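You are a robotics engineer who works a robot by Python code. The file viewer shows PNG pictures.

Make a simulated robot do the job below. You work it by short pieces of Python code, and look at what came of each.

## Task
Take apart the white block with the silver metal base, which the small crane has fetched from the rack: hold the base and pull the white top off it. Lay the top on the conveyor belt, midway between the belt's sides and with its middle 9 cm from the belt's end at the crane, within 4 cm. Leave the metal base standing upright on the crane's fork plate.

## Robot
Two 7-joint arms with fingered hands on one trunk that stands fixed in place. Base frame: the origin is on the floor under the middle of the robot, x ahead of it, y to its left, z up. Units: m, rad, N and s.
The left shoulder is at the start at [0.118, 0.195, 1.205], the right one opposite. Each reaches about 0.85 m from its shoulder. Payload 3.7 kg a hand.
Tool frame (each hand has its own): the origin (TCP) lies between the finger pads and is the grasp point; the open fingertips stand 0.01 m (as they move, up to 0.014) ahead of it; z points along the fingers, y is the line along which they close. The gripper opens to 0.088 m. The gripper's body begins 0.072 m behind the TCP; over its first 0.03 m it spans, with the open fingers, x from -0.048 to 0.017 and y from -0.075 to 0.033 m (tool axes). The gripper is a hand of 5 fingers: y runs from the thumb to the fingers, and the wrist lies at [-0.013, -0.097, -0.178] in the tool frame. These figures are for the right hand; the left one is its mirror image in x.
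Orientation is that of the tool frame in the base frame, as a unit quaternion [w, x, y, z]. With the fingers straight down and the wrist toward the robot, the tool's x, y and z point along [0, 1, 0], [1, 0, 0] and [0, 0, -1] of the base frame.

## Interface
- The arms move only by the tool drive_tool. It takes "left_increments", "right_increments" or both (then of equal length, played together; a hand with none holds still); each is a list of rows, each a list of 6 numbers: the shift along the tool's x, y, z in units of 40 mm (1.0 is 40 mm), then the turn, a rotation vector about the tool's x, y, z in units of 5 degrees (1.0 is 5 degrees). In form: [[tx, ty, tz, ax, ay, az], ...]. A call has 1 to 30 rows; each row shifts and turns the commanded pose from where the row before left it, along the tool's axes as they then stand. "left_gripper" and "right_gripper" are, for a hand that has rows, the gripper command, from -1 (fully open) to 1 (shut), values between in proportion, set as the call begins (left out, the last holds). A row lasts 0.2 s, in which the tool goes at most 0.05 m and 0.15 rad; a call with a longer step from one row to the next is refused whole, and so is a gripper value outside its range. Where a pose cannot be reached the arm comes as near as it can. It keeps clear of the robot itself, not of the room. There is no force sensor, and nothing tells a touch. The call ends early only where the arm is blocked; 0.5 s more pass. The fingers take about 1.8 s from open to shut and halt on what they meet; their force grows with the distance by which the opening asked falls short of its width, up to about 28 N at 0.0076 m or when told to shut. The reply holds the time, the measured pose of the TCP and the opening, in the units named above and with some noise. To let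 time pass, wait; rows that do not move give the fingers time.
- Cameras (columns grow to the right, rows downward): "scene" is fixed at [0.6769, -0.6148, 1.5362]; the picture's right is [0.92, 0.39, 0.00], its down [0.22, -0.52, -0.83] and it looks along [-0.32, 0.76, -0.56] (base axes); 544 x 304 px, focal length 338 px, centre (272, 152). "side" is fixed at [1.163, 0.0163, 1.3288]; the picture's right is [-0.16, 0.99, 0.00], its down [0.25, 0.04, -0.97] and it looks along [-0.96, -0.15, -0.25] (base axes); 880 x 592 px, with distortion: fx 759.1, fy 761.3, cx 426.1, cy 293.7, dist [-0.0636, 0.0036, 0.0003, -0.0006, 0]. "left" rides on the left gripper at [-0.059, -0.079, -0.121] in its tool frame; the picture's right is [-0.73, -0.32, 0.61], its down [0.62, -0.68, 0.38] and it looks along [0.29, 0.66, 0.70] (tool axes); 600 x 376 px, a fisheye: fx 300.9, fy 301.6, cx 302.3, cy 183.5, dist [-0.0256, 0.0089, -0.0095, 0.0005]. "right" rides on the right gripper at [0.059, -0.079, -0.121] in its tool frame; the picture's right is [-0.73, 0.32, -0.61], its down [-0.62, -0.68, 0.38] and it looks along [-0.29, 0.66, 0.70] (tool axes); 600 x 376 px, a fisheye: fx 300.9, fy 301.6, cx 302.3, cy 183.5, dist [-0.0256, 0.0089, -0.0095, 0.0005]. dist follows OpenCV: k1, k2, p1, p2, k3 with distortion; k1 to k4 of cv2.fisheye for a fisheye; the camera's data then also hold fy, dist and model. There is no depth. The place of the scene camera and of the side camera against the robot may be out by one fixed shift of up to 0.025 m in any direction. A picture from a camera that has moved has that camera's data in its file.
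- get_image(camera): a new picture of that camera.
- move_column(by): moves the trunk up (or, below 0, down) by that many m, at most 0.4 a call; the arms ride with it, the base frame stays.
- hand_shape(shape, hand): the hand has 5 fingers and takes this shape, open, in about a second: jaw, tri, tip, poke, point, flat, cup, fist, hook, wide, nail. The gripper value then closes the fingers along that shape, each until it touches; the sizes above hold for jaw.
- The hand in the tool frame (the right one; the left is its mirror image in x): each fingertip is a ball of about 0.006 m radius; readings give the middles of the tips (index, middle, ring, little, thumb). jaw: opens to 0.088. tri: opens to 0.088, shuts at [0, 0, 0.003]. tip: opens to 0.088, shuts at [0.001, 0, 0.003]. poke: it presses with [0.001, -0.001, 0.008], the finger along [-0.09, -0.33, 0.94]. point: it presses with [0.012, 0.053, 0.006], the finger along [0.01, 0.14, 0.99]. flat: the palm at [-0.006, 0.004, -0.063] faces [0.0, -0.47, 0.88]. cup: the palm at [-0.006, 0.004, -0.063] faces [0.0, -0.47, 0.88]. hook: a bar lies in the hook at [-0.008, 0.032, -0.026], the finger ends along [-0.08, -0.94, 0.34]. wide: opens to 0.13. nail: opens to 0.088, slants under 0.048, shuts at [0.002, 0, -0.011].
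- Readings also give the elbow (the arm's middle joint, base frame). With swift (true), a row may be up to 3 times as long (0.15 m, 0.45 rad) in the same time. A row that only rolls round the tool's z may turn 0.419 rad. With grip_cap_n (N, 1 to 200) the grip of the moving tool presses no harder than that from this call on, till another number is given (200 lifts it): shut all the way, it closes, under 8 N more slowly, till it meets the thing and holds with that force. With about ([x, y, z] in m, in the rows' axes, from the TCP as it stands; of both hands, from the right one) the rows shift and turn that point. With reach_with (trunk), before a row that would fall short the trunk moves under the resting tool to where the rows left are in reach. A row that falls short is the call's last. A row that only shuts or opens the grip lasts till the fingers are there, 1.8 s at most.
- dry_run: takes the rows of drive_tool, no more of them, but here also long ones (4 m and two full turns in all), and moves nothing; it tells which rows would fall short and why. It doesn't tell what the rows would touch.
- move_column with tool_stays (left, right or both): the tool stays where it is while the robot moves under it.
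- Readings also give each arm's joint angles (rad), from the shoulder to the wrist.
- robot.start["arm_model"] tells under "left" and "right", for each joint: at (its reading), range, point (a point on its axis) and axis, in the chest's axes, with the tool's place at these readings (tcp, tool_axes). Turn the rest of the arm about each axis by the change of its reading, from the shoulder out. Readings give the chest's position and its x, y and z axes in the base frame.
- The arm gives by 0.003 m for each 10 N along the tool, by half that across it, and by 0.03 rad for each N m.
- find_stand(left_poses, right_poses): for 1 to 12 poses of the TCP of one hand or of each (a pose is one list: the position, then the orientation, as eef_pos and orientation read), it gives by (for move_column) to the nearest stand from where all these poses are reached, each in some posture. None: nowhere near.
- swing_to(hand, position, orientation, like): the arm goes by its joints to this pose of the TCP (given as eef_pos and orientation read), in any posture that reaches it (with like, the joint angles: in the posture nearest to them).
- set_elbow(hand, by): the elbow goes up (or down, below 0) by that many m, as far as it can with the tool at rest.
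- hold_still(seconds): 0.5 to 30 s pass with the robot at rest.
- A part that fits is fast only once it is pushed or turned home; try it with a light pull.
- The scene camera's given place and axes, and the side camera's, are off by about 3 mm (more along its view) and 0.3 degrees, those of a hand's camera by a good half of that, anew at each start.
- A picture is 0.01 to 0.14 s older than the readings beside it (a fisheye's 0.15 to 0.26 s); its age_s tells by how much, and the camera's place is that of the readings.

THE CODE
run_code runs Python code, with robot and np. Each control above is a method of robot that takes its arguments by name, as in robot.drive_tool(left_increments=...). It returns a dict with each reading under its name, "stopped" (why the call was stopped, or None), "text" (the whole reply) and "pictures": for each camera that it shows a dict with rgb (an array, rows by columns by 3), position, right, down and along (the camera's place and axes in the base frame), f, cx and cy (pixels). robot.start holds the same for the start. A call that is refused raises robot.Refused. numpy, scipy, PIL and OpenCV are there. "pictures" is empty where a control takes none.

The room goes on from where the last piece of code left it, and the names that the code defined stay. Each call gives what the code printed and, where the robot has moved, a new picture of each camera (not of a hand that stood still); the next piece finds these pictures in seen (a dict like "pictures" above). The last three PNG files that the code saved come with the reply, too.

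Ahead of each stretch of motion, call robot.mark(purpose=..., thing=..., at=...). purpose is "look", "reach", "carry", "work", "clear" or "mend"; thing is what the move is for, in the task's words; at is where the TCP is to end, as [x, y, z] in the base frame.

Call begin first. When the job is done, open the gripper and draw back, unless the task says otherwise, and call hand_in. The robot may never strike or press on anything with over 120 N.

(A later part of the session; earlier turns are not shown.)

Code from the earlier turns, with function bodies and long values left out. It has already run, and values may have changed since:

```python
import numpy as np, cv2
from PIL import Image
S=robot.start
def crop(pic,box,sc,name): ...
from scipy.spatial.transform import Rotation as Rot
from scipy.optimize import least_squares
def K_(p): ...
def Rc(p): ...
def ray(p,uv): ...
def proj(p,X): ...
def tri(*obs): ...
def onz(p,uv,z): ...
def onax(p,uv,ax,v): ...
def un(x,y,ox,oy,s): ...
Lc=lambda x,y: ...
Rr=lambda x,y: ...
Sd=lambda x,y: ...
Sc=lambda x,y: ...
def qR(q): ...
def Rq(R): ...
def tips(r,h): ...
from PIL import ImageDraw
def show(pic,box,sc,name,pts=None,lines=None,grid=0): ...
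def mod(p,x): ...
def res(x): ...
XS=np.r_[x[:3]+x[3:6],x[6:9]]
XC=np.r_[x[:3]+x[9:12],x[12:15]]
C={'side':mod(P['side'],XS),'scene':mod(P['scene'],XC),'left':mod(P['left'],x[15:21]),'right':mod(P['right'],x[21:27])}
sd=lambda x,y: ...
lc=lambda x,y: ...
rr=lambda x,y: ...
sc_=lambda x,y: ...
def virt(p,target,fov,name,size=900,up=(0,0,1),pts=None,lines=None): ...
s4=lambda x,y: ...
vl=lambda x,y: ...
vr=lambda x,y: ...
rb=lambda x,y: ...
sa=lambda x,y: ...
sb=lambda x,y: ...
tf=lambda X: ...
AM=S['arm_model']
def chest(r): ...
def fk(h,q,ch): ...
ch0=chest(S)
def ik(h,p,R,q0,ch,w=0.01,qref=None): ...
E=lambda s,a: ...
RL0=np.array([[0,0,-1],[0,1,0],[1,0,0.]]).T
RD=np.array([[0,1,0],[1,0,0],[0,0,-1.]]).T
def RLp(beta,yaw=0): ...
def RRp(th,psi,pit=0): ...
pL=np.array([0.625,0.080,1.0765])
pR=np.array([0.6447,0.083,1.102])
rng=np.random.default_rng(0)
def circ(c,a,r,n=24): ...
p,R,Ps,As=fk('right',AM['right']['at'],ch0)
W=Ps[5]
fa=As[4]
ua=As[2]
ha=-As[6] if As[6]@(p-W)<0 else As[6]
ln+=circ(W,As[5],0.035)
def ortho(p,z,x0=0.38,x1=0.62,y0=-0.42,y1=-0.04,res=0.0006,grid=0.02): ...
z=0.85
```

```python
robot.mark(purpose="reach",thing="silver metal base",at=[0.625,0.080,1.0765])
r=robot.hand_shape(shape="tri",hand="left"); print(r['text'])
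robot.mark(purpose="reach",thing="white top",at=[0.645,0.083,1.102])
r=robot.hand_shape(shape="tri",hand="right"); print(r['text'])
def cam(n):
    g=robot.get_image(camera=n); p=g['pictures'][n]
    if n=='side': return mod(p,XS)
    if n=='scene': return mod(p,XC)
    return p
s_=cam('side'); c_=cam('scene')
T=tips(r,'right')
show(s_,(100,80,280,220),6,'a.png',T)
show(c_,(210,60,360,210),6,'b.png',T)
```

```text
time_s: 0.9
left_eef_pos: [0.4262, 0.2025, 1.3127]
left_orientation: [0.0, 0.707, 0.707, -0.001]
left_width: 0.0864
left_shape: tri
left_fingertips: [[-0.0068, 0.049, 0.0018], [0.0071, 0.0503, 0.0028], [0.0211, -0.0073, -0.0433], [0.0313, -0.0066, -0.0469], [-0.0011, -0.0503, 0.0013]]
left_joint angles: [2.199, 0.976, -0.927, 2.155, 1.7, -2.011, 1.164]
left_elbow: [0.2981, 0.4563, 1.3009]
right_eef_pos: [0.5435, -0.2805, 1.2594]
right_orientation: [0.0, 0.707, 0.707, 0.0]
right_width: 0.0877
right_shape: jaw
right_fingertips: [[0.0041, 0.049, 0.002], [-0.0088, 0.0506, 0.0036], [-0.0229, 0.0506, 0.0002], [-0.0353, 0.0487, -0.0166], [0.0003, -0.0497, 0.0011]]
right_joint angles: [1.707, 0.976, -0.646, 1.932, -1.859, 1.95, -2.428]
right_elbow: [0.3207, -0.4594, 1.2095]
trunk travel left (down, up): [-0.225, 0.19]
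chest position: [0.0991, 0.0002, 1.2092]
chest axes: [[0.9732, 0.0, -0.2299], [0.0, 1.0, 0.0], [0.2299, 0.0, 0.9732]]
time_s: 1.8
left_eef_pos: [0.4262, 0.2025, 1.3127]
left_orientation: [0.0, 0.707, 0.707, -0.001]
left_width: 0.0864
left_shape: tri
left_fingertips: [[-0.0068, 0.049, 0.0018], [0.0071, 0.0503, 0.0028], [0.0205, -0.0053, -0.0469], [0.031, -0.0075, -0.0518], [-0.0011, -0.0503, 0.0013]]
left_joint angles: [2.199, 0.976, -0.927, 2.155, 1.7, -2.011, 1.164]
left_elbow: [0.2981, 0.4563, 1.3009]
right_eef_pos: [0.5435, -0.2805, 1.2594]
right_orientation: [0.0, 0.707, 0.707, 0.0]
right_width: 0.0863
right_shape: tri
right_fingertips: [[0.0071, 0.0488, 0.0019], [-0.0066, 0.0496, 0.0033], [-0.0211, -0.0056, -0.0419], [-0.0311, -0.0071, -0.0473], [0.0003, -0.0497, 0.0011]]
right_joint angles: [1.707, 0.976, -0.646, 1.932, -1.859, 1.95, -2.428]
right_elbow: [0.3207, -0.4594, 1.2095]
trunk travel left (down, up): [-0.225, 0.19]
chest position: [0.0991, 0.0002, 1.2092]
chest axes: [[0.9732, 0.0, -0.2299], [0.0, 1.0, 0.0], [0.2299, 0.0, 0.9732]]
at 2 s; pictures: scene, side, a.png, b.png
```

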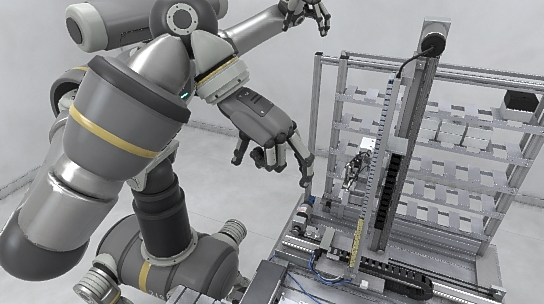

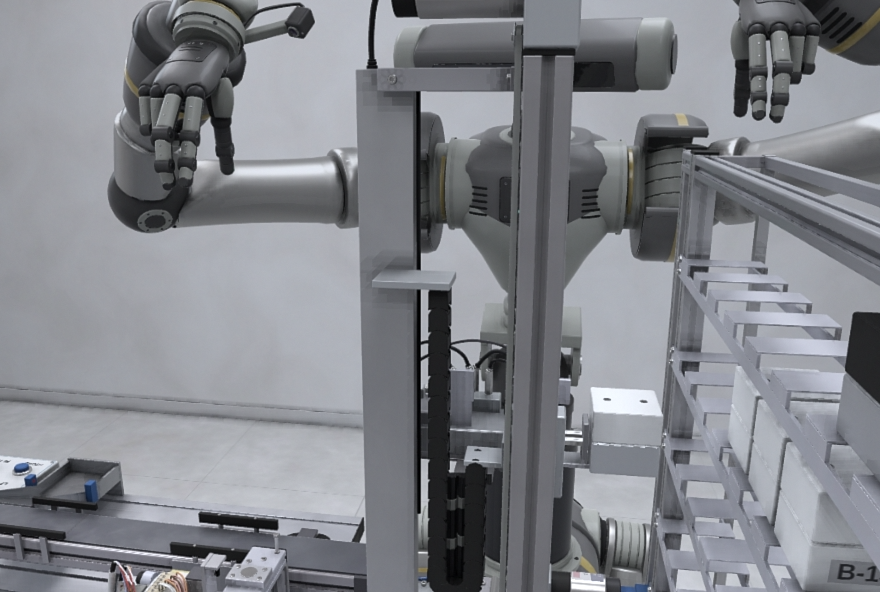

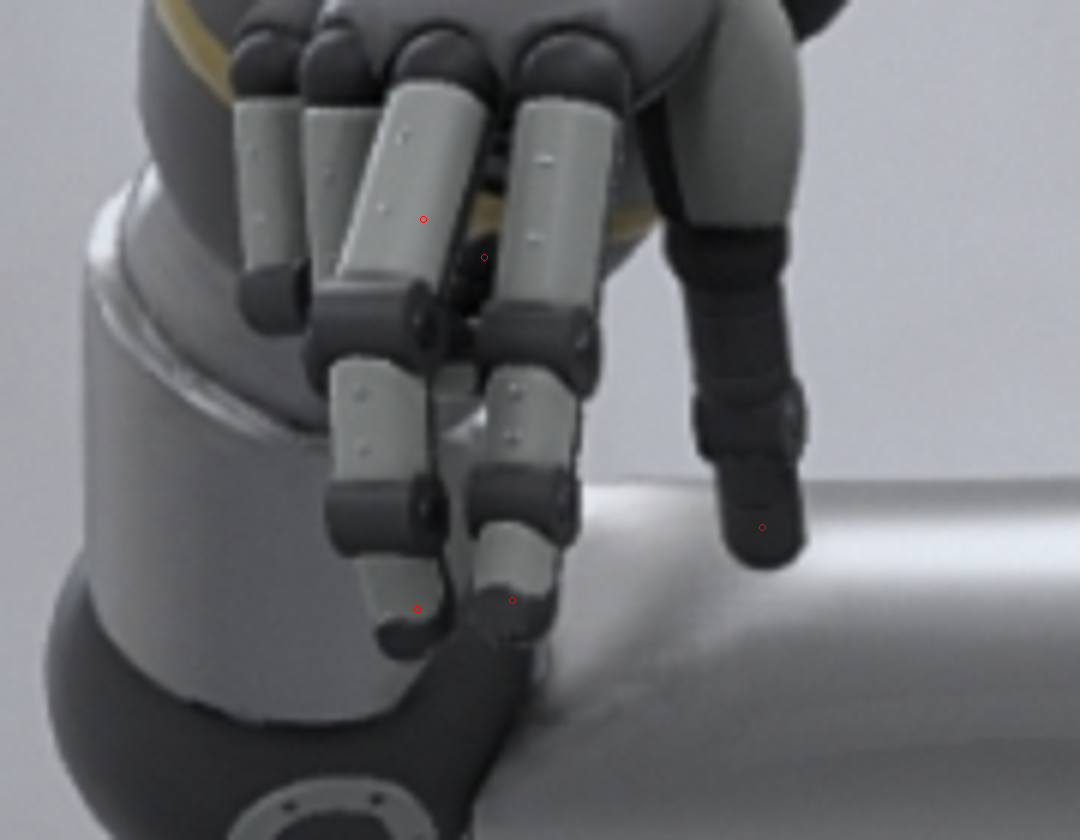

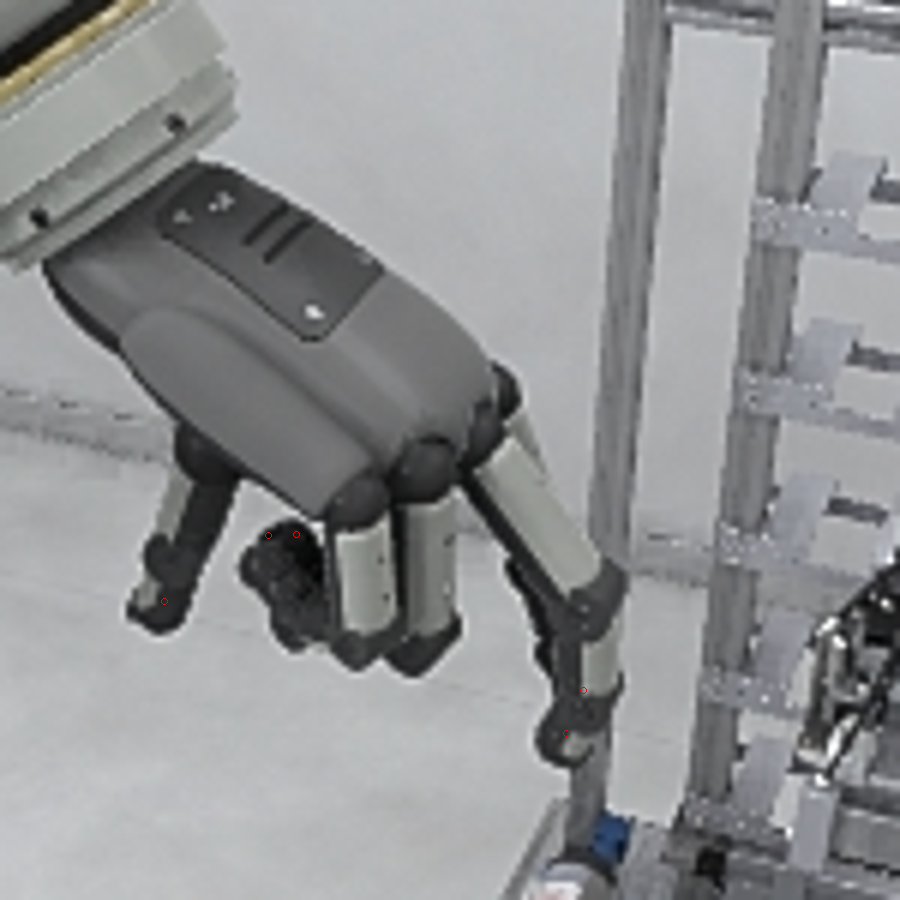

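```python
X,e=tri((s_,un(272,298,100,80,6)),(c_,un(360,640,210,60,6))); print('little pip',tf(X),e)
X,e=tri((s_,un(345,355,100,80,6)),(c_,un(420,645,210,60,6))); print('ring pip',tf(X),e)
def seg(a,b,ra,rb=None,n=None):
    a=np.array(a,float);b=np.array(b,float); rb=ra if rb is None else rb
    n=n or max(2,int(np.linalg.norm(b-a)/(0.6*min(ra,rb)))+1); t=np.linspace(0,1,n)[:,None]
    return np.c_[a+t*(b-a),ra+t[:,0]*(rb-ra)]
def handsph(h,w):
    d=(0.0865-w)/2; parts={}
    def ch(n,pl,r): parts[n]=np.vstack([seg(pl[i],pl[i+1],r[i],r[i+1]) for i in range(len(pl)-1)])
    ch('index',[(0.009,0.024,-0.069),(0.012,0.047-.6*d,-0.032+.25*d),(0.009,0.050-.87*d,-0.011+.1*d),(0.007,0.049-d,0.002+.05*d)],[.008,.008,.007,.006])
    ch('middle',[(-0.007,0.026,-0.070),(-0.008,0.053-.6*d,-0.035+.25*d),(-0.007,0.055-.87*d,-0.009+.1*d),(-0.007,0.050-d,0.003)],[.008,.008,.007,.006])
    ch('ring',[(-0.026,0.022,-0.070),(-0.027,0.019,-0.029),(-0.024,-0.004,-0.030),(-0.021,-0.005,-0.046)],[.007,.007,.006,.006])
    ch('little',[(-0.042,0.015,-0.070),(-0.042,0.013,-0.038),(-0.036,-0.004,-0.038),(-0.031,-0.007,-0.05)],[.007,.006,.006,.005])
    ch('thumb',[(0.003,-0.025,-0.078),(0.003,-0.038+.45*d,-0.041),(0.0,-0.046+.8*d,-0.015),(0,-0.050+d,0.001+.05*d)],[.012,.009,.008,.0065])
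    parts['palm']=np.vstack([seg((x,0.013,-0.080),(-0.013+(x+0.013)*.6,-0.04,-0.112),.014,.018) for x in(-0.034,-0.015,0.004)])
    parts['flange']=seg((-0.013,-0.058,-0.126),(-0.013,-0.097,-0.178),.036,.040)
    parts['cam']=np.vstack([[0.063,-0.088,-0.131,.019],seg((0.02,-0.07,-0.135),(0.06,-0.088,-0.133),.007)])
    if h=='left':
        for k in parts: parts[k][:,0]*=-1
    return parts
def world(parts,p,R): return {k:np.c_[p+v[:,:3]@R.T,v[:,3]] for k,v in parts.items()}
def armsph(h,q,ch):
    p,R,Ps,As=fk(h,q,ch); W=Ps[5]; fa=(W-Ps[4])/np.linalg.norm(W-Ps[4])
    return {'fore':np.vstack([seg(W,W-.09*fa,.04,.056),seg(W-.09*fa,W-.16*fa,.06,.052),seg(W-.16*fa,W-.3*fa,.052,.045),seg(Ps[3],Ps[3],.055)]),'upper':seg(Ps[1],Ps[3],.05)}
BOX={'post1':([.475,.130,.78],[.497,.153,1.283]),'post2':([.535,.127,.78],[.557,.150,1.283]),'beam':([.475,.129,1.258],[1.0,.153,1.283]),'rackback':([.535,.15,.78],[1.0,.23,1.283]),
'mast':([.687,-.003,.8],[.75,.034,1.42]),'duct':([.663,-.112,.8],[.70,-.068,1.345]),'motor':([.675,-.08,1.32],[.75,.04,1.43]),
'carr':([.615,-.10,1.05],[.69,.030,1.112]),'sens':([.607,-.095,1.05],[.69,-.015,1.135]),'brk':([.650,.0,1.10],[.69,.040,1.128]),'slider':([.670,0,1.03],[.69,.040,1.105]),
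'vplate':([.635,.030,1.06],[.657,.054,1.094]),'cables':([.625,-.09,1.1],[.67,.02,1.150]),
'table':([.445,-.22,.3],[1.1,.25,.80]),'rail':([.46,-.1,.8],[1.1,.13,.87]),'belt':([.452,-.9,.8],[.52,-.12,.85]),'gantry':([.543,-.268,.8],[.75,-.222,.885]),'pin':([.543,-.238,.8],[.556,-.222,.905]),
'rails':([.45,-.37,.85],[.46,-.268,.865]),'rails2':([.515,-.37,.85],[.55,-.268,.875]),'table2':([.2,-1,.3],[.8,-.215,.80])}
for zz in(1.193,1.116,1.038,0.96,0.882): BOX['shelf%.2f'%zz]=([.535,.125,zz-.009],[1.0,.2,zz+.009])
BN=list(BOX); BLO=np.array([BOX[k][0] for k in BN]); BHI=np.array([BOX[k][1] for k in BN])
def dbox(s,lo=None,hi=None):
    lo=BLO if lo is None else np.atleast_2d(lo); hi=BHI if hi is None else np.atleast_2d(hi)
    d=np.maximum(lo[None]-s[:,None,:3],s[:,None,:3]-hi[None])
    return (np.linalg.norm(np.maximum(d,0),axis=2)+np.minimum(d.max(2),0)-s[:,3:4]).min(0)
def clear(parts,n=4):
    out=[]
    for k,v in parts.items():
        d=dbox(v); out+=[(round(float(d[i]),4),k,BN[i]) for i in np.argsort(d)[:2]]
    return sorted(out)[:n]
def mutual(a,b,n=2):
    out=[]
    for k,v in a.items():
        for l,w in b.items():
            out.append((round(float((np.linalg.norm(v[:,None,:3]-w[None,:,:3],axis=2)-v[:,3:4]-w[None,:,3]).min()),4),k,l))
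    return sorted(out)[:n]
HR=handsph('right',0.064); res_=[]
for th in(0,4,8,12,16):
  for psi in(0,8,15,22):
    for pit in(0,4,8):
      for y in(0.078,0.082,0.086):
        R=RRp(th,psi,pit); p=np.array([0.6447,y,1.102]); c=clear(world(HR,p,R),3)
        yi=(p+R@[0.007,0.03,0.003]); res_.append((c[0][0],th,psi,pit,y,yi.round(3),c))
res_.sort(key=lambda t:-t[0])
for t in [t for t in res_ if t[5][1]<=0.098][:14]: print(t)
HL=handsph('left',0.058)
for b in(-15,0,10,20,30): print(b,clear(world(HL,pL,RLp(b)),6))
```

```text
little pip [-0.0425  0.0175 -0.037 ] [0.0002, 0.0002]
ring pip [-0.0285  0.0244 -0.0289] [0.0008, 0.0008]
(0.0058, 0, 22, 4, 0.078, array([0.67 , 0.096, 1.101]), [(0.0058, 'little', 'brk'), (0.0081, 'ring', 'brk'), (0.0082, 'cam', 'post2')])
(0.0051, 0, 22, 8, 0.078, array([0.67 , 0.096, 1.103]), [(0.0051, 'little', 'brk'), (0.0076, 'ring', 'brk'), (0.0132, 'cam', 'post2')])
(0.0046, 0, 22, 0, 0.078, array([0.67 , 0.096, 1.099]), [(0.0046, 'cam', 'post2'), (0.0064, 'little', 'brk'), (0.0088, 'ring', 'brk')])
(0.0032, 4, 15, 4, 0.078, array([0.672, 0.093, 1.102]), [(0.0032, 'little', 'brk'), (0.0033, 'cam', 'post2'), (0.0058, 'ring', 'brk')])
(0.0031, 4, 22, 0, 0.078, array([0.67 , 0.096, 1.099]), [(0.0031, 'little', 'brk'), (0.0055, 'little', 'mast'), (0.0057, 'palm', 'mast')])
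(0.003, 4, 22, 4, 0.078, array([0.67 , 0.096, 1.102]), [(0.003, 'little', 'brk'), (0.0058, 'ring', 'brk'), (0.0089, 'little', 'mast')])
(0.0029, 4, 15, 8, 0.078, array([0.672, 0.093, 1.104]), [(0.0029, 'little', 'brk'), (0.0055, 'ring', 'brk'), (0.0064, 'cam', 'post2')])
(0.0026, 4, 15, 8, 0.082, array([0.672, 0.097, 1.104]), [(0.0026, 'cam', 'post2'), (0.0032, 'little', 'brk'), (0.0094, 'ring', 'brk')])
(0.0025, 4, 22, 8, 0.078, array([0.67 , 0.096, 1.104]), [(0.0025, 'little', 'brk'), (0.0054, 'ring', 'brk'), (0.0122, 'little', 'cables')])
(0.0009, 4, 15, 0, 0.078, array([0.672, 0.093, 1.099]), [(0.0009, 'cam', 'post2'), (0.003, 'little', 'brk'), (0.0063, 'ring', 'brk')])
(0.0004, 8, 8, 8, 0.078, array([0.673, 0.089, 1.104]), [(0.0004, 'little', 'brk'), (0.0012, 'cam', 'post2'), (0.0028, 'ring', 'brk')])
(0.0004, 8, 15, 4, 0.082, array([0.672, 0.097, 1.102]), [(0.0004, 'little', 'brk'), (0.0079, 'ring', 'brk'), (0.0086, 'cam', 'post2')])
(0.0003, 8, 15, 4, 0.078, array([0.672, 0.093, 1.102]), [(0.0003, 'little', 'brk'), (0.0039, 'ring', 'brk'), (0.0068, 'little', 'cables')])
(0.0003, 8, 22, 4, 0.078, array([0.67 , 0.096, 1.102]), [(0.0003, 'little', 'brk'), (0.0039, 'ring', 'brk'), (0.0051, 'palm', 'mast')])
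-15 [(0.0018, 'thumb', 'vplate'), (0.0053, 'index', 'shelf1.12'), (0.0075, 'thumb', 'carr'), (0.0102, 'middle', 'post2'), (0.0149, 'index', 'post2'), (0.0175, 'middle', 'rackback')]
0 [(0.0018, 'thumb', 'vplate'), (0.0075, 'thumb', 'carr'), (0.0101, 'middle', 'post2'), (0.0116, 'index', 'shelf1.12'), (0.0134, 'index', 'post2'), (0.0135, 'middle', 'shelf1.04')]
10 [(0.0018, 'thumb', 'vplate'), (0.0075, 'thumb', 'carr'), (0.0076, 'middle', 'shelf1.04'), (0.0111, 'middle', 'post2'), (0.0131, 'index', 'post2'), (0.016, 'ring', 'shelf1.04')]
20 [(0.0017, 'middle', 'shelf1.04'), (0.0019, 'thumb', 'vplate'), (0.0075, 'thumb', 'carr'), (0.0128, 'middle', 'post2'), (0.0135, 'index', 'post2'), (0.016, 'ring', 'shelf1.04')]
30 [(-0.0026, 'middle', 'shelf1.04'), (0.002, 'thumb', 'vplate'), (0.0075, 'thumb', 'carr'), (0.0113, 'index', 'shelf1.04'), (0.0146, 'index', 'post2'), (0.0157, 'middle', 'post2')]
at 2 s; pictures: none, as the robot has not moved
```

```python
from scipy.optimize import differential_evolution
BLKlo=np.array([0.621,0.056,1.064]); BLKhi=np.array([0.6685,0.1035,1.110])
def allsph(parts): return np.vstack(list(parts.values()))
def evalgrip(h,Rbase,ax,x,wopen,other,zlo=1.0935,zhi=1.1045,mx=22):
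    R=Rot.from_rotvec(np.radians(x[3:6])).as_matrix()@Rbase; p=np.array([0.6447,0.0797,1.099])+x[:3]; p[ax]=[0.6447,0.0797][ax]
    c=abs(R[ax,1]); half=0.0297/c; sg=1 if h=='right' else -1
    pen=max(0,np.degrees(np.arccos(min(c,1)))-mx)*.002
    for t in([0.007*sg,0,0.003],[-0.007*sg,0,0.003],[0,0,0.002]):
        s=-1 if t[0]==0 else 1
        b=p+R@t; tgt=[0.6447,0.0797][ax]+s*np.sign(R[ax,1])*0.0297; q=b+R[:,1]*(tgt-b[ax])/R[ax,1]
        o=1-ax; pen+=max(0,abs(q[o]-[0.6447,0.0797][o])-0.018)+max(0,zlo-q[2],q[2]-zhi)
    Wd=world(handsph(h,wopen+(2*half-0.0594)),p,R); A=allsph(Wd); cl=dbox(A).min()
    for k in('ring','little','palm'): cl=min(cl,dbox(Wd[k],BLKlo,BLKhi).min())
    if other is not None:
        cl=min(cl,0.6*(np.linalg.norm(A[::2,None,:3]-other[None,::2,:3],axis=2)-A[::2,3:4]-other[None,::2,3]).min()+0.004)
    return cl-2*pen,p,R,Wd
RY=np.array([[-1,0,0],[0,1,0],[0,0,-1.]]).T
import time
for name,Rb,ax,b,mx in[('X',RD,0,5,15),('X',RD,0,5,22),('X',RD,0,5,28),('Y',E('y',-35)@RY,1,10,15),('Y',E('y',-35)@RY,1,10,22)]:
    oth=allsph(world(handsph('left',0.048),pL,RLp(b))); t0=time.time()
    o=differential_evolution(lambda x:-evalgrip('right',Rb,ax,x,0.060,oth,mx=mx)[0],[(-.015,.015),(-.015,.015),(-.005,.008),(-30,30),(-30,30),(-30,30)],popsize=7,maxiter=30,seed=1,polish=False,tol=1e-4)
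    v,p,R,Wd=evalgrip('right',Rb,ax,o.x,0.060,oth,mx=mx)
    print(name,mx,round(v,4),p,o.x[3:].round(1),clear(Wd),mutual(Wd,world(handsph('left',0.048),pL,RLp(b))),round(time.time()-t0))
```

```text
X 15 0.0059 [0.6447 0.0773 1.1064] [ 5.9  0.3 15. ] [(0.0059, 'ring', 'brk'), (0.006, 'cam', 'post2'), (0.006, 'little', 'brk'), (0.0063, 'palm', 'mast')] [(0.0198, 'thumb', 'thumb'), (0.0363, 'thumb', 'index')] 2
X 22 0.0089 [0.6447 0.0779 1.1061] [ 2.  -1.5 21.7] [(0.0089, 'ring', 'brk'), (0.009, 'little', 'brk'), (0.0091, 'cam', 'post2'), (0.0091, 'little', 'mast')] [(0.0168, 'thumb', 'thumb'), (0.0397, 'thumb', 'index')] 2
X 28 0.0099 [0.6447 0.0761 1.1064] [-1.6 -2.1 25.3] [(0.0101, 'ring', 'brk'), (0.0102, 'cam', 'post2'), (0.0112, 'little', 'mast'), (0.0118, 'little', 'brk')] [(0.0155, 'thumb', 'thumb'), (0.043, 'index', 'index')] 2
Y 15 -0.002 [0.6365 0.0797 1.1007] [12.1 28.4 -8.8] [(-0.002, 'middle', 'shelf1.12'), (-0.0008, 'thumb', 'vplate'), (-0.0003, 'index', 'shelf1.12'), (0.0046, 'thumb', 'carr')] [(0.0043, 'thumb', 'thumb'), (0.0114, 'index', 'index')] 2
Y 22 -0.0008 [0.6406 0.0797 1.1013] [ 14.4  29.8 -14.6] [(-0.0008, 'index', 'shelf1.12'), (-0.0007, 'middle', 'shelf1.12'), (-0.0006, 'thumb', 'vplate'), (0.0049, 'thumb', 'carr')] [(0.0044, 'thumb', 'thumb'), (0.0172, 'index', 'index')] 2
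at 2 s; pictures: none, as the robot has not moved
```

```python
from scipy.interpolate import CubicSpline, PchipInterpolator
from scipy.spatial.transform import RotationSpline, Slerp
def pose(r,h): return np.array(r[h+'_eef_pos'],float),qR(r[h+'_orientation'])
def path(wps,n,ts=None,ease=True):
    ps=np.array([w[0] for w in wps]); Rs=Rot.from_matrix([w[1] for w in wps])
    if ts is None:
        d=np.maximum(np.linalg.norm(np.diff(ps,axis=0),axis=1)/0.04,(Rs[:-1].inv()*Rs[1:]).magnitude()/0.13); ts=np.r_[0,np.cumsum(d)]
    ts=np.array(ts,float)/ts[-1]; u=np.linspace(0,1,n+1)
    if ease:
        v=np.minimum(1,np.minimum(np.arange(n)+1,n-np.arange(n))/min(3,(n+1)/2)); u=np.r_[0,np.cumsum(v)]/v.sum()
    u=np.clip(u,0,1)
    rv=(Rs[0].inv()*Rs).as_rotvec()
    pp=PchipInterpolator(ts,ps)(u); rr_=PchipInterpolator(ts,rv)(u)
    return [(pp[i],(Rs[0]*Rot.from_rotvec(rr_[i])).as_matrix()) for i in range(n+1)]
def rows(pa):
    out=[]
    for (p0,R0),(p1,R1) in zip(pa[:-1],pa[1:]):
        out.append([float(v) for v in np.r_[R0.T@(p1-p0)/0.04,np.degrees(Rot.from_matrix(R0.T@R1).as_rotvec())/5]])
    return out
def mx(rw): a=np.array(rw); return round(np.linalg.norm(a[:,:3],axis=1).max()*.04,4),round(np.radians(np.linalg.norm(a[:,3:],axis=1).max()*5),3)
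RLg=RLp(4)
l0=pose(r,'left')
half=Slerp([0,1],Rot.from_matrix([l0[1],RLg]))
wl=[l0,(np.array([0.455,0.06,1.22]),half(0.55).as_matrix()),(np.array([0.53,0.04,1.11]),half(0.93).as_matrix()),(np.array([0.575,0.055,1.078]),RLg)]
pa=path(wl,22); rw=rows(pa); print(mx(rw))
d=robot.dry_run(left_increments=rw); print(d)
# posture families at the grip and at the stop before it
for p in(np.array([0.575,0.055,1.078]),pL):
    for q1 in(0.2,0.4,0.6,0.8,1.0,1.2):
        qq=np.array([q1,0.18,-0.92,1.86,-1.19,-1.66,2.79]); rg=np.array(AM['left']['range'])
        def f(q):
            a,b,_,_=fk('left',q,ch0); return np.r_[(a-p)*10,Rot.from_matrix(b@RLg.T).as_rotvec()*2,(q[0]-q1)*.1]
        o=least_squares(f,qq,bounds=(rg[:,0],rg[:,1])); print(p,o.x.round(2),round(o.cost,5),fk('left',o.x,ch0)[2][3],clear(armsph('left',o.x,ch0),2))
```

```text
(np.float64(0.0271), np.float64(0.113))
{'stopped': None, 'text': "left hand would fall short: row 6, 7, 8, 9, 10, 11, 12, 13, 14, 15, 16, 17, 18, 19, 20, 21, 22 (row 6: the arm would meet the robot's body; short by 0.007 m and 0.035 rad; another posture of the arm reaches the last pose; with reach_with the robot looks for a place from which the rows are in reach)\nleft fingertips at the last pose, as now bent (base frame): [[0.578, 0.105, 1.086], [0.58, 0.106, 1.072], [0.531, 0.05, 1.054], [0.527, 0.049, 1.044], [0.577, 0.006, 1.079]]", 'left hand would fall short': "row 6, 7, 8, 9, 10, 11, 12, 13, 14, 15, 16, 17, 18, 19, 20, 21, 22 (row 6: the arm would meet the robot's body; short by 0.007 m and 0.035 rad; another posture of the arm reaches the last pose; with reach_with the robot looks for a place from which the rows are in reach)", 'left fingertips at the last pose, as now bent (base frame)': [[0.578, 0.105, 1.086], [0.58, 0.106, 1.072], [0.531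, 0.05, 1.054], [0.527, 0.049, 1.044], [0.577, 0.006, 1.079]], 'pictures': {}}
[0.575 0.055 1.078] [ 0.23 -0.4  -0.52  2.   -1.67 -1.04  2.52] 1e-05 [0.1448 0.0515 0.9041] [(0.1277, 'fore', 'rail'), (0.1472, 'fore', 'post1')]
[0.575 0.055 1.078] [ 0.4  -0.16 -0.68  2.   -1.49 -1.34  2.52] 0.0 [0.196  0.1223 0.8879] [(0.113, 'fore', 'rail'), (0.1233, 'fore', 'post1')]
[0.575 0.055 1.078] [ 0.6   0.04 -0.87  2.   -1.32 -1.65  2.57] 0.0 [0.2565 0.1857 0.9004] [(0.0957, 'fore', 'post1'), (0.1022, 'fore', 'rail')]
[0.575 0.055 1.078] [ 0.8   0.18 -1.07  2.   -1.15 -1.89  2.65] 0.0 [0.3094 0.2278 0.9323] [(0.0654, 'fore', 'post1'), (0.0892, 'fore', 'rail')]
[0.575 0.055 1.078] [ 0.91  0.23 -1.18  2.   -1.05 -2.01  2.72] 4e-05 [0.3355 0.244  0.9552] [(0.0491, 'fore', 'post1'), (0.0882, 'fore', 'rail')]
[0.575 0.055 1.078] [ 0.91  0.23 -1.18  2.   -1.05 -2.01  2.72] 0.00041 [0.3356 0.2441 0.9553] [(0.049, 'fore', 'post1'), (0.0882, 'fore', 'rail')]
[0.625  0.08   1.0765] [ 0.36 -0.4  -0.37  1.9  -1.58 -0.96  2.51] 0.00013 [0.1846 0.0552 0.9085] [(0.0978, 'fore', 'rail'), (0.1042, 'fore', 'post1')]
[0.625  0.08   1.0765] [ 0.4  -0.31 -0.43  1.9  -1.51 -1.07  2.52] 0.0 [0.1977 0.0812 0.9007] [(0.0935, 'fore', 'rail'), (0.0952, 'fore', 'post1')]
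[0.625  0.08   1.0765] [ 0.6   0.   -0.7   1.9  -1.28 -1.46  2.59] 0.0 [0.2597 0.1764 0.9024] [(0.0599, 'fore', 'post1'), (0.0817, 'fore', 'rail')]
[0.625  0.08   1.0765] [ 0.8   0.19 -0.94  1.9  -1.09 -1.73  2.7 ] 0.0 [0.3119 0.234  0.9348] [(0.0308, 'fore', 'post1'), (0.0767, 'fore', 'rail')]
[0.625  0.08   1.0765] [ 1.    0.3  -1.16  1.9  -0.89 -1.93  2.84] 0.0 [0.3536 0.2675 0.9784] [(0.0078, 'fore', 'post1'), (0.0625, 'fore', 'shelf1.04')]
[0.625  0.08   1.0765] [ 1.09  0.33 -1.26  1.9  -0.8  -2.01  2.91] 6e-05 [0.3695 0.2769 0.9997] [(-0.0003, 'fore', 'post1'), (0.055, 'fore', 'shelf1.04')]
at 2 s; pictures: scene, side
```

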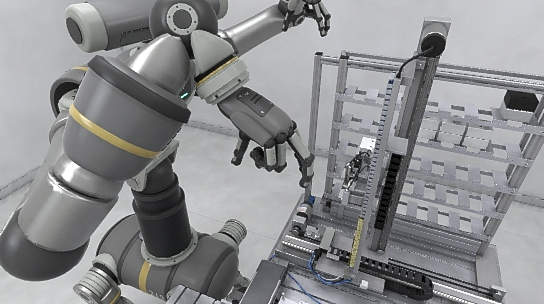

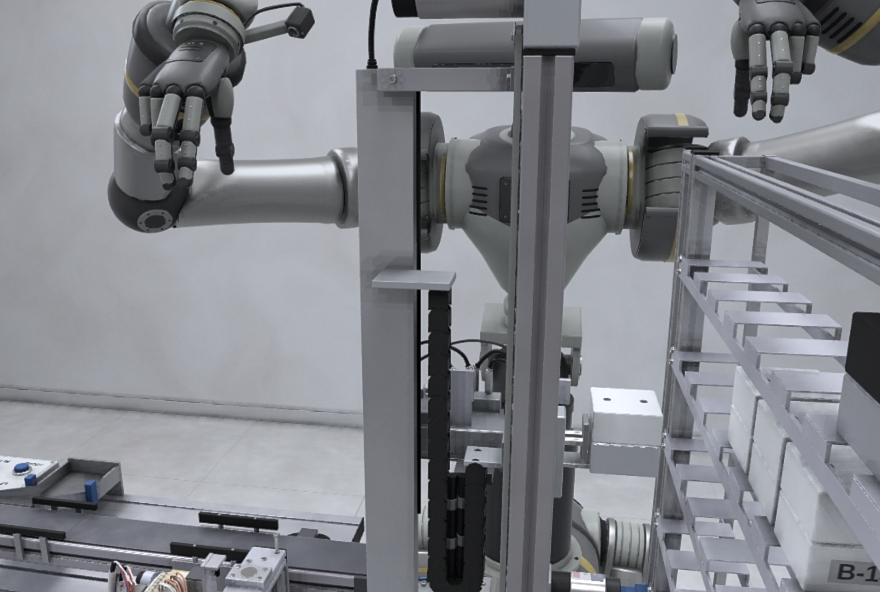

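```python
def ikq1(h,p,R,q1,qq,ch,j=0):
    rg=np.array(AM[h]['range'])
    def f(q):
        a,b,_,_=fk(h,q,ch); return np.r_[(a-p)*10,Rot.from_matrix(b@R.T).as_rotvec()*2,(q[j]-q1)*.1]
    o=least_squares(f,np.clip(qq,rg[:,0]+1e-3,rg[:,1]-1e-3),bounds=(rg[:,0],rg[:,1])); return o.x,o.cost
def full(h,q,ch,w=0.0865):
    p,R,_,_=fk(h,q,ch); d=world(handsph(h,w),p,R); d.update(armsph(h,q,ch)); return d
q0=np.array(r['left_joint angles']); pS=np.array([0.575,0.055,1.078])
qA,_=ikq1('left',pS,RLg,0.55,np.array([0.55,0,-.85,2,-1.35,-1.6,2.55]),ch0)
qB,_=ikq1('left',pS,RLg,0.55,np.array([0.55,0,-.85,2,1.79,1.6,-.59]),ch0)
for nm,qe in(('A',qA),('B',qB)):
    print(nm,qe.round(2))
    for t in np.linspace(0,1,11):
        q=q0+t*(qe-q0); p,R,Ps,_=fk('left',q,ch0); print(round(t,1),p,'z',R[:,2].round(2),'W',Ps[5].round(2),'E',Ps[3].round(2),clear(full('left',q,ch0),1))
```

```text
A [ 0.55 -0.   -0.82  2.   -1.36 -1.58  2.55]
0.0 [0.4275 0.203  1.3124] z [-0. -0. -1.] W [0.33 0.22 1.49] E [0.3  0.46 1.3 ] [(0.045, 'index', 'beam')]
0.1 [0.4952 0.1776 1.2915] z [ 0.12 -0.08 -0.99] W [0.38 0.19 1.46] E [0.34 0.44 1.28] [(0.0039, 'middle', 'rackback')]
0.2 [0.5539 0.1517 1.2662] z [ 0.25 -0.17 -0.95] W [0.42 0.16 1.41] E [0.37 0.41 1.24] [(-0.0184, 'thumb', 'beam')]
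0.3 [0.6015 0.1261 1.2381] z [ 0.4  -0.24 -0.89] W [0.44 0.13 1.37] E [0.39 0.39 1.2 ] [(-0.0305, 'little', 'rackback')]
0.4 [0.6365 0.1026 1.209 ] z [ 0.53 -0.3  -0.79] W [0.46 0.11 1.32] E [0.4  0.36 1.15] [(-0.0329, 'fore', 'beam')]
0.5 [0.6581 0.0827 1.1802] z [ 0.67 -0.34 -0.67] W [0.47 0.08 1.26] E [0.4  0.33 1.1 ] [(-0.0464, 'fore', 'post1')]
0.6 [0.6661 0.0678 1.1529] z [ 0.78 -0.34 -0.52] W [0.47 0.05 1.21] E [0.39 0.3  1.04] [(-0.042, 'fore', 'post1')]
0.7 [0.6608 0.0585 1.128 ] z [ 0.88 -0.3  -0.37] W [0.46 0.03 1.16] E [0.37 0.27 1.  ] [(-0.0164, 'fore', 'post1')]
0.8 [0.6429 0.0545 1.1064] z [ 0.95 -0.23 -0.21] W [0.45 0.   1.12] E [0.33 0.24 0.95] [(-0.0181, 'thumb', 'carr')]
0.9 [0.6137 0.0541 1.0893] z [ 0.99 -0.12 -0.07] W [ 0.42 -0.02  1.08] E [0.29 0.2  0.92] [(0.0001, 'thumb', 'carr')]
1.0 [0.575 0.055 1.078] z [1.   0.   0.07] W [ 0.4  -0.04  1.05] E [0.24 0.17 0.89] [(0.0104, 'middle', 'post2')]
B [ 0.55 -0.   -0.82  2.    1.78  1.58 -0.59]
0.0 [0.4275 0.203  1.3124] z [-0. -0. -1.] W [0.33 0.22 1.49] E [0.3  0.46 1.3 ] [(0.045, 'index', 'beam')]
0.1 [0.454  0.1104 1.2855] z [-0.04 -0.16 -0.99] W [0.38 0.19 1.46] E [0.34 0.44 1.28] [(0.0201, 'ring', 'beam')]
0.2 [0.4591 0.0238 1.2718] z [-0.11 -0.37 -0.92] W [0.42 0.16 1.41] E [0.37 0.41 1.24] [(0.0595, 'little', 'beam')]
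0.3 [ 0.4539 -0.0469  1.2761] z [-0.19 -0.61 -0.77] W [0.44 0.13 1.37] E [0.39 0.39 1.2 ] [(0.0173, 'fore', 'beam')]
0.4 [ 0.4515 -0.0941  1.2959] z [-0.25 -0.82 -0.52] W [0.46 0.11 1.32] E [0.4  0.36 1.15] [(-0.0329, 'fore', 'beam')]
0.5 [ 0.463  -0.1137  1.3208] z [-0.24 -0.95 -0.18] W [0.47 0.08 1.26] E [0.4  0.33 1.1 ] [(-0.0464, 'fore', 'post1')]
0.6 [ 0.4925 -0.1056  1.3355] z [-0.1  -0.98  0.19] W [0.47 0.05 1.21] E [0.39 0.3  1.04] [(-0.042, 'fore', 'post1')]
0.7 [ 0.5347 -0.0748  1.3236] z [ 0.17 -0.86  0.48] W [0.46 0.03 1.16] E [0.37 0.27 1.  ] [(-0.0164, 'fore', 'post1')]
0.8 [ 0.5753 -0.03    1.2745] z [ 0.52 -0.62  0.58] W [0.45 0.   1.12] E [0.33 0.24 0.95] [(0.0162, 'fore', 'post1')]
0.9 [0.5947 0.0172 1.1882] z [ 0.84 -0.31  0.44] W [ 0.42 -0.02  1.08] E [0.29 0.2  0.92] [(0.0342, 'little', 'carr')]
1.0 [0.575 0.055 1.078] z [1.   0.   0.07] W [ 0.4  -0.04  1.05] E [0.24 0.17 0.89] [(0.0104, 'middle', 'post2')]
at 2 s; pictures: none, as the robot has not moved
```

```python
print('head right end',tri((C['side'],(397,57)),(C['scene'],(73,31))),'left',tri((C['side'],(672,54)),(C['scene'],(226,3))))
from scipy.interpolate import BSpline
from scipy.optimize import minimize
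BODY=np.vstack([seg((0.15,-0.13,1.39),(0.15,0.13,1.39),.06),seg((0.10,-0.08,1.21),(0.10,0.08,1.21),.09),seg((0.1,0,1.2),(0.03,0,0.6),.09)])
def rodr(a,t):
    K=np.array([[0,-a[2],a[1]],[a[2],0,-a[0]],[-a[1],a[0],0]]); return np.eye(3)+np.sin(t)*K+(1-np.cos(t))*K@K
AMn={h:(np.array(AM[h]['point']),np.array(AM[h]['axis'])/np.linalg.norm(AM[h]['axis'],axis=1)[:,None],np.array(AM[h]['at']),np.array(AM[h]['tcp']),np.array(AM[h]['tool_axes']).T) for h in AM}
def fk(h,q,ch):
    Pn,An,at,tcp,ta=AMn[h]; R=np.eye(3); t=np.zeros(3); Ps=np.zeros((7,3));As=np.zeros((7,3))
    for i in range(7):
        p=Pn[i]; Ps[i]=R@p+t; As[i]=R@An[i]; Ri=rodr(An[i],q[i]-at[i]); t=t+R@(p-Ri@p); R=R@Ri
    c,Rch=ch
    return c+Rch@(R@tcp+t), Rch@R@ta, c+Ps@Rch.T, As@Rch.T
HS={h:allsph(handsph(h,0.0865))[::3] for h in AM}
def quick(h,q,ch):
    p,R,Ps,As=fk(h,q,ch); W=Ps[5]; fa=(W-Ps[4])/0.2089
    arm=np.c_[W-np.array([0,.05,.09,.13,.18,.24,.3])[:,None]*fa,[.04,.05,.06,.057,.05,.047,.055]]
    return np.vstack([np.c_[p+HS[h][:,:3]@R.T,HS[h][:,3]],arm]),p,R
def sd2(a,b): return (np.linalg.norm(a[:,None,:3]-b[None,:,:3],axis=2)-a[:,3:4]-b[None,:,3]).min()
qR0=np.array(r['right_joint angles']); OTH=quick('right',qR0,ch0)[0]
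def bs(cp): k=3; n=len(cp); return BSpline(np.r_[[0]*k,np.linspace(0,1,n-k+1),[1]*k],cp,k)
def optpath(h,qa,qb,ch,oth,nv=3,N=20,want=0.035,init=None):
    rg=np.array(AM[h]['range']); lin=np.array([qa+(qb-qa)*t for t in np.linspace(0,1,nv+2)[1:-1]]); u=np.linspace(0,1,N+1)
    de=dbox(quick(h,qb,ch)[0]).min(); ds=dbox(quick(h,qa,ch)[0]).min()
    wn=np.minimum(want,np.minimum(de+(1-u)*0.15,ds+u*0.15))
    def f(x):
        Q=bs(np.vstack([qa,x.reshape(nv,7),qb]))(u); rs=[];ps=[]
        for i,q in enumerate(Q):
            s,p,R=quick(h,q,ch); ps.append(p)
            rs+=[30*max(0,wn[i]-dbox(s).min()),30*max(0,0.04-sd2(s,BODY)),30*max(0,0.05-sd2(s,oth))]
        return np.r_[rs,np.diff(Q,axis=0).ravel()*0.5,np.diff(ps,axis=0).ravel()*6,np.diff(ps,2,axis=0).ravel()*20]
    lo=np.tile(rg[:,0]+.08,nv); hi=np.tile(rg[:,1]-.08,nv)
    x0=np.clip((lin if init is None else init).ravel(),lo+1e-3,hi-1e-3)
    o=least_squares(f,x0,bounds=(lo,hi),max_nfev=30,diff_step=1e-3); return bs(np.vstack([qa,o.x.reshape(nv,7),qb])),o.cost
t0=time.time()
ini=np.array([q0+(qA-q0)*t for t in(.25,.5,.75)])+[-.15,0,0,.25,0,0,0]
spL,c=optpath('left',q0,qA,ch0,OTH,init=ini); print(c,time.time()-t0)
for t in np.linspace(0,1,13):
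    q=spL(t); p,R,Ps,_=fk('left',q,ch0); print(round(t,2),q.round(2),p.round(3),'W',Ps[5].round(2),'E',Ps[3].round(2),clear(full('left',q,ch0),1))
def from_spline(h,sp,start,end,n,ch):
    uu=np.linspace(0,1,201); F=[fk(h,sp(t),ch)[:2] for t in uu]
    Rs=Rot.from_matrix([f[1] for f in F]); ps=np.array([f[0] for f in F])
    d=np.maximum.reduce([np.linalg.norm(np.diff(ps,axis=0),axis=1)/0.04,(Rs[:-1].inv()*Rs[1:]).magnitude()/0.13,np.abs(np.diff(sp(uu),axis=0)).max(1)/0.2]); s=np.r_[0,np.cumsum(d)]/d.sum()
    v=np.minimum(1,np.minimum(np.arange(n)+1,n-np.arange(n))/3); u=np.interp(np.r_[0,np.cumsum(v)]/v.sum(),s,uu)
    out=[]; e0=start[0]-ps[0]; e1=end[0]-ps[-1]
    r0=(Rot.from_matrix(start[1])*Rs[0].inv()).as_rotvec(); r1=(Rot.from_matrix(end[1])*Rs[-1].inv()).as_rotvec()
    for t in u:
        p,R,_,_=fk(h,sp(t),ch); out.append((p+e0*(1-t)+e1*t,(Rot.from_rotvec(r0*(1-t)+r1*t)*Rot.from_matrix(R)).as_matrix()))
    return out
pa=from_spline('left',spL,l0,(pS,RLg),24,ch0); rw=rows(pa); print(mx(rw))
print(robot.dry_run(left_increments=rw)['text'])
```

```text
head right end (array([ 0.1332, -0.1887,  1.3737]), [0.0003, 0.0003]) left (array([0.2449, 0.152 , 1.3701]), [0.0008, 0.0008])
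0.34424842059021 7.012609243392944
0.0 [ 2.2   0.98 -0.93  2.15  1.7  -2.01  1.16] [0.427 0.203 1.312] W [0.33 0.22 1.49] E [0.3  0.46 1.3 ] [(0.045, 'index', 'beam')]
0.08 [ 2.13  0.87 -0.88  2.27  1.46 -1.95  1.15] [0.451 0.161 1.31 ] W [0.32 0.18 1.46] E [0.33 0.44 1.3 ] [(0.0303, 'index', 'beam')]
0.17 [ 2.    0.77 -0.83  2.35  1.21 -1.89  1.13] [0.473 0.117 1.304] W [0.32 0.15 1.43] E [0.36 0.41 1.27] [(0.0355, 'middle', 'beam')]
0.25 [ 1.83  0.67 -0.78  2.4   0.96 -1.84  1.13] [0.494 0.077 1.293] W [0.33 0.13 1.39] E [0.39 0.38 1.23] [(0.0355, 'ring', 'beam')]
0.33 [ 1.63  0.57 -0.74  2.42  0.7  -1.78  1.15] [0.514 0.044 1.275] W [0.34 0.11 1.36] E [0.41 0.36 1.18] [(0.0371, 'little', 'beam')]
0.42 [ 1.43  0.47 -0.72  2.43  0.45 -1.72  1.21] [0.533 0.022 1.251] W [0.36 0.1  1.32] E [0.41 0.33 1.11] [(0.0311, 'palm', 'beam')]
0.5 [ 1.23  0.39 -0.71  2.43  0.19 -1.66  1.32] [0.548 0.008 1.223] W [0.37 0.09 1.27] E [0.4  0.3  1.05] [(0.0303, 'fore', 'post1')]
0.58 [ 1.04  0.31 -0.72  2.43 -0.06 -1.6   1.5 ] [0.556 0.001 1.196] W [0.37 0.07 1.23] E [0.37 0.28 1.  ] [(0.0378, 'fore', 'post1')]
0.67 [ 0.88  0.24 -0.75  2.42 -0.31 -1.54  1.71] [0.56  0.    1.171] W [0.37 0.06 1.19] E [0.33 0.25 0.96] [(0.0378, 'middle', 'cables')]
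0.75 [ 0.75  0.18 -0.78  2.38 -0.57 -1.5   1.95] [0.562 0.006 1.149] W [0.36 0.04 1.16] E [0.3  0.23 0.93] [(0.0338, 'middle', 'cables')]
0.83 [ 0.64  0.12 -0.81  2.3  -0.82 -1.49  2.18] [0.566 0.019 1.126] W [0.36 0.01 1.12] E [0.27 0.21 0.91] [(0.0347, 'middle', 'shelf1.12')]
0.92 [ 0.58  0.06 -0.83  2.18 -1.09 -1.51  2.39] [0.571 0.036 1.102] W [ 0.37 -0.01  1.09] E [0.25 0.19 0.9 ] [(0.0235, 'middle', 'post2')]
1.0 [ 0.55 -0.   -0.82  2.   -1.36 -1.58  2.55] [0.575 0.055 1.078] W [ 0.4  -0.04  1.05] E [0.24 0.17 0.89] [(0.0104, 'middle', 'post2')]
(np.float64(0.0363), np.float64(0.13))
every row is in reach
left fingertips at the last pose, as now bent (base frame): [[0.578, 0.104, 1.086], [0.58, 0.105, 1.072], [0.531, 0.049, 1.054], [0.527, 0.048, 1.044], [0.577, 0.005, 1.079]]
at 2 s; pictures: scene, side
```

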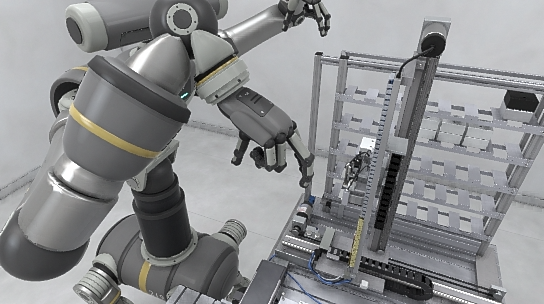

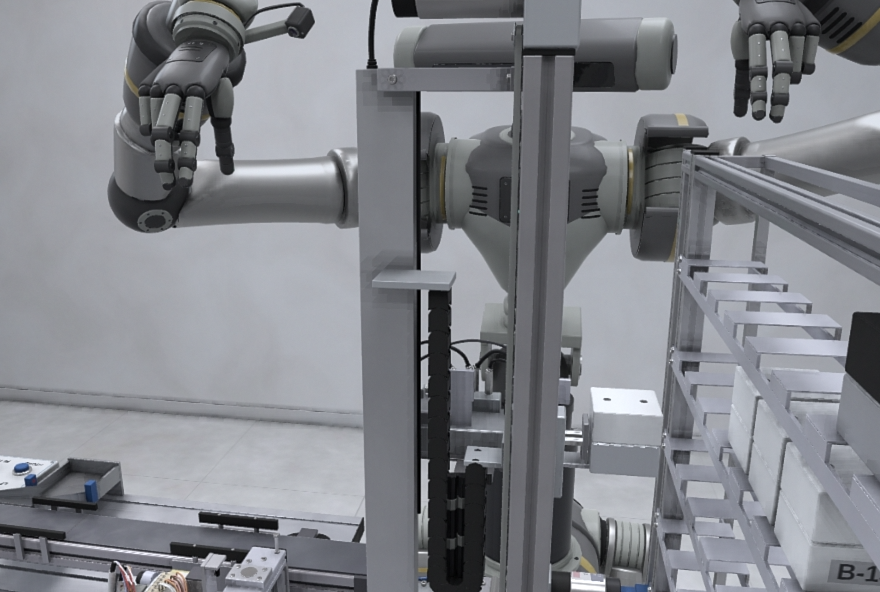

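```python
G=lambda w:float(1-2*w/0.088)
robot.mark(purpose="reach",thing="silver metal base",at=[0.625,0.080,1.0765])
r=robot.drive_tool(left_increments=rw,left_gripper=G(0.060)); print(r['stopped']); print(r['text'])
cmdL=pa[-1]
l_=cam('left'); s_=cam('side')
def boxlines(lo,hi):
    c=lambda i:np.array([[lo,hi][(i>>k)&1][k] for k in range(3)])
    return [(c(i),c(i|1<<k)) for i in range(8) for k in range(3) if not i>>k&1]
BL=boxlines([.621,.056,1.064],[.6685,.1035,1.087])+boxlines([.621,.056,1.087],[.6685,.1035,1.110])
V=virt(l_,[0.635,0.07,1.085],46,'a.png',1100,pts=tips(r,'left'),lines=BL)
V=virt(l_,[0.635,0.07,1.085],46,'b.png',1100)
```

```text
None
time_s: 7.0
left_eef_pos: [0.5748, 0.055, 1.0792]
left_orientation: [0.731, -0.001, 0.682, 0.002]
left_width: 0.0607
left_shape: tri
left_fingertips: [[-0.007, 0.0365, 0.0035], [0.0066, 0.0359, 0.0028], [0.021, -0.0059, -0.0465], [0.031, -0.0075, -0.0518], [0.0001, -0.037, 0.0023]]
left_joint angles: [0.791, 0.169, -1.054, 2.002, -1.164, -1.876, 2.639]
left_elbow: [0.3068, 0.2259, 0.9293]
right_eef_pos: [0.5434, -0.2807, 1.2594]
right_orientation: [0.0, 0.707, 0.707, 0.0]
right_width: 0.0863
right_shape: tri
right_fingertips: [[0.0071, 0.0488, 0.0019], [-0.0066, 0.0496, 0.0033], [-0.021, -0.0075, -0.046], [-0.0316, -0.0072, -0.0518], [0.0003, -0.0497, 0.0011]]
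right_joint angles: [1.71, 0.976, -0.646, 1.932, -1.859, 1.953, -2.428]
right_elbow: [0.3221, -0.4591, 1.2095]
left joints allow a turn about the tool's z of: [6.283, -1.222]
trunk travel left (down, up): [-0.225, 0.19]
chest position: [0.0994, 0.0001, 1.2088]
chest axes: [[0.9729, 0.0, -0.2311], [0.0, 1.0, 0.0001], [0.2311, -0.0001, 0.9729]]
at 7 s; pictures: scene, left, side, a.png, b.png
```

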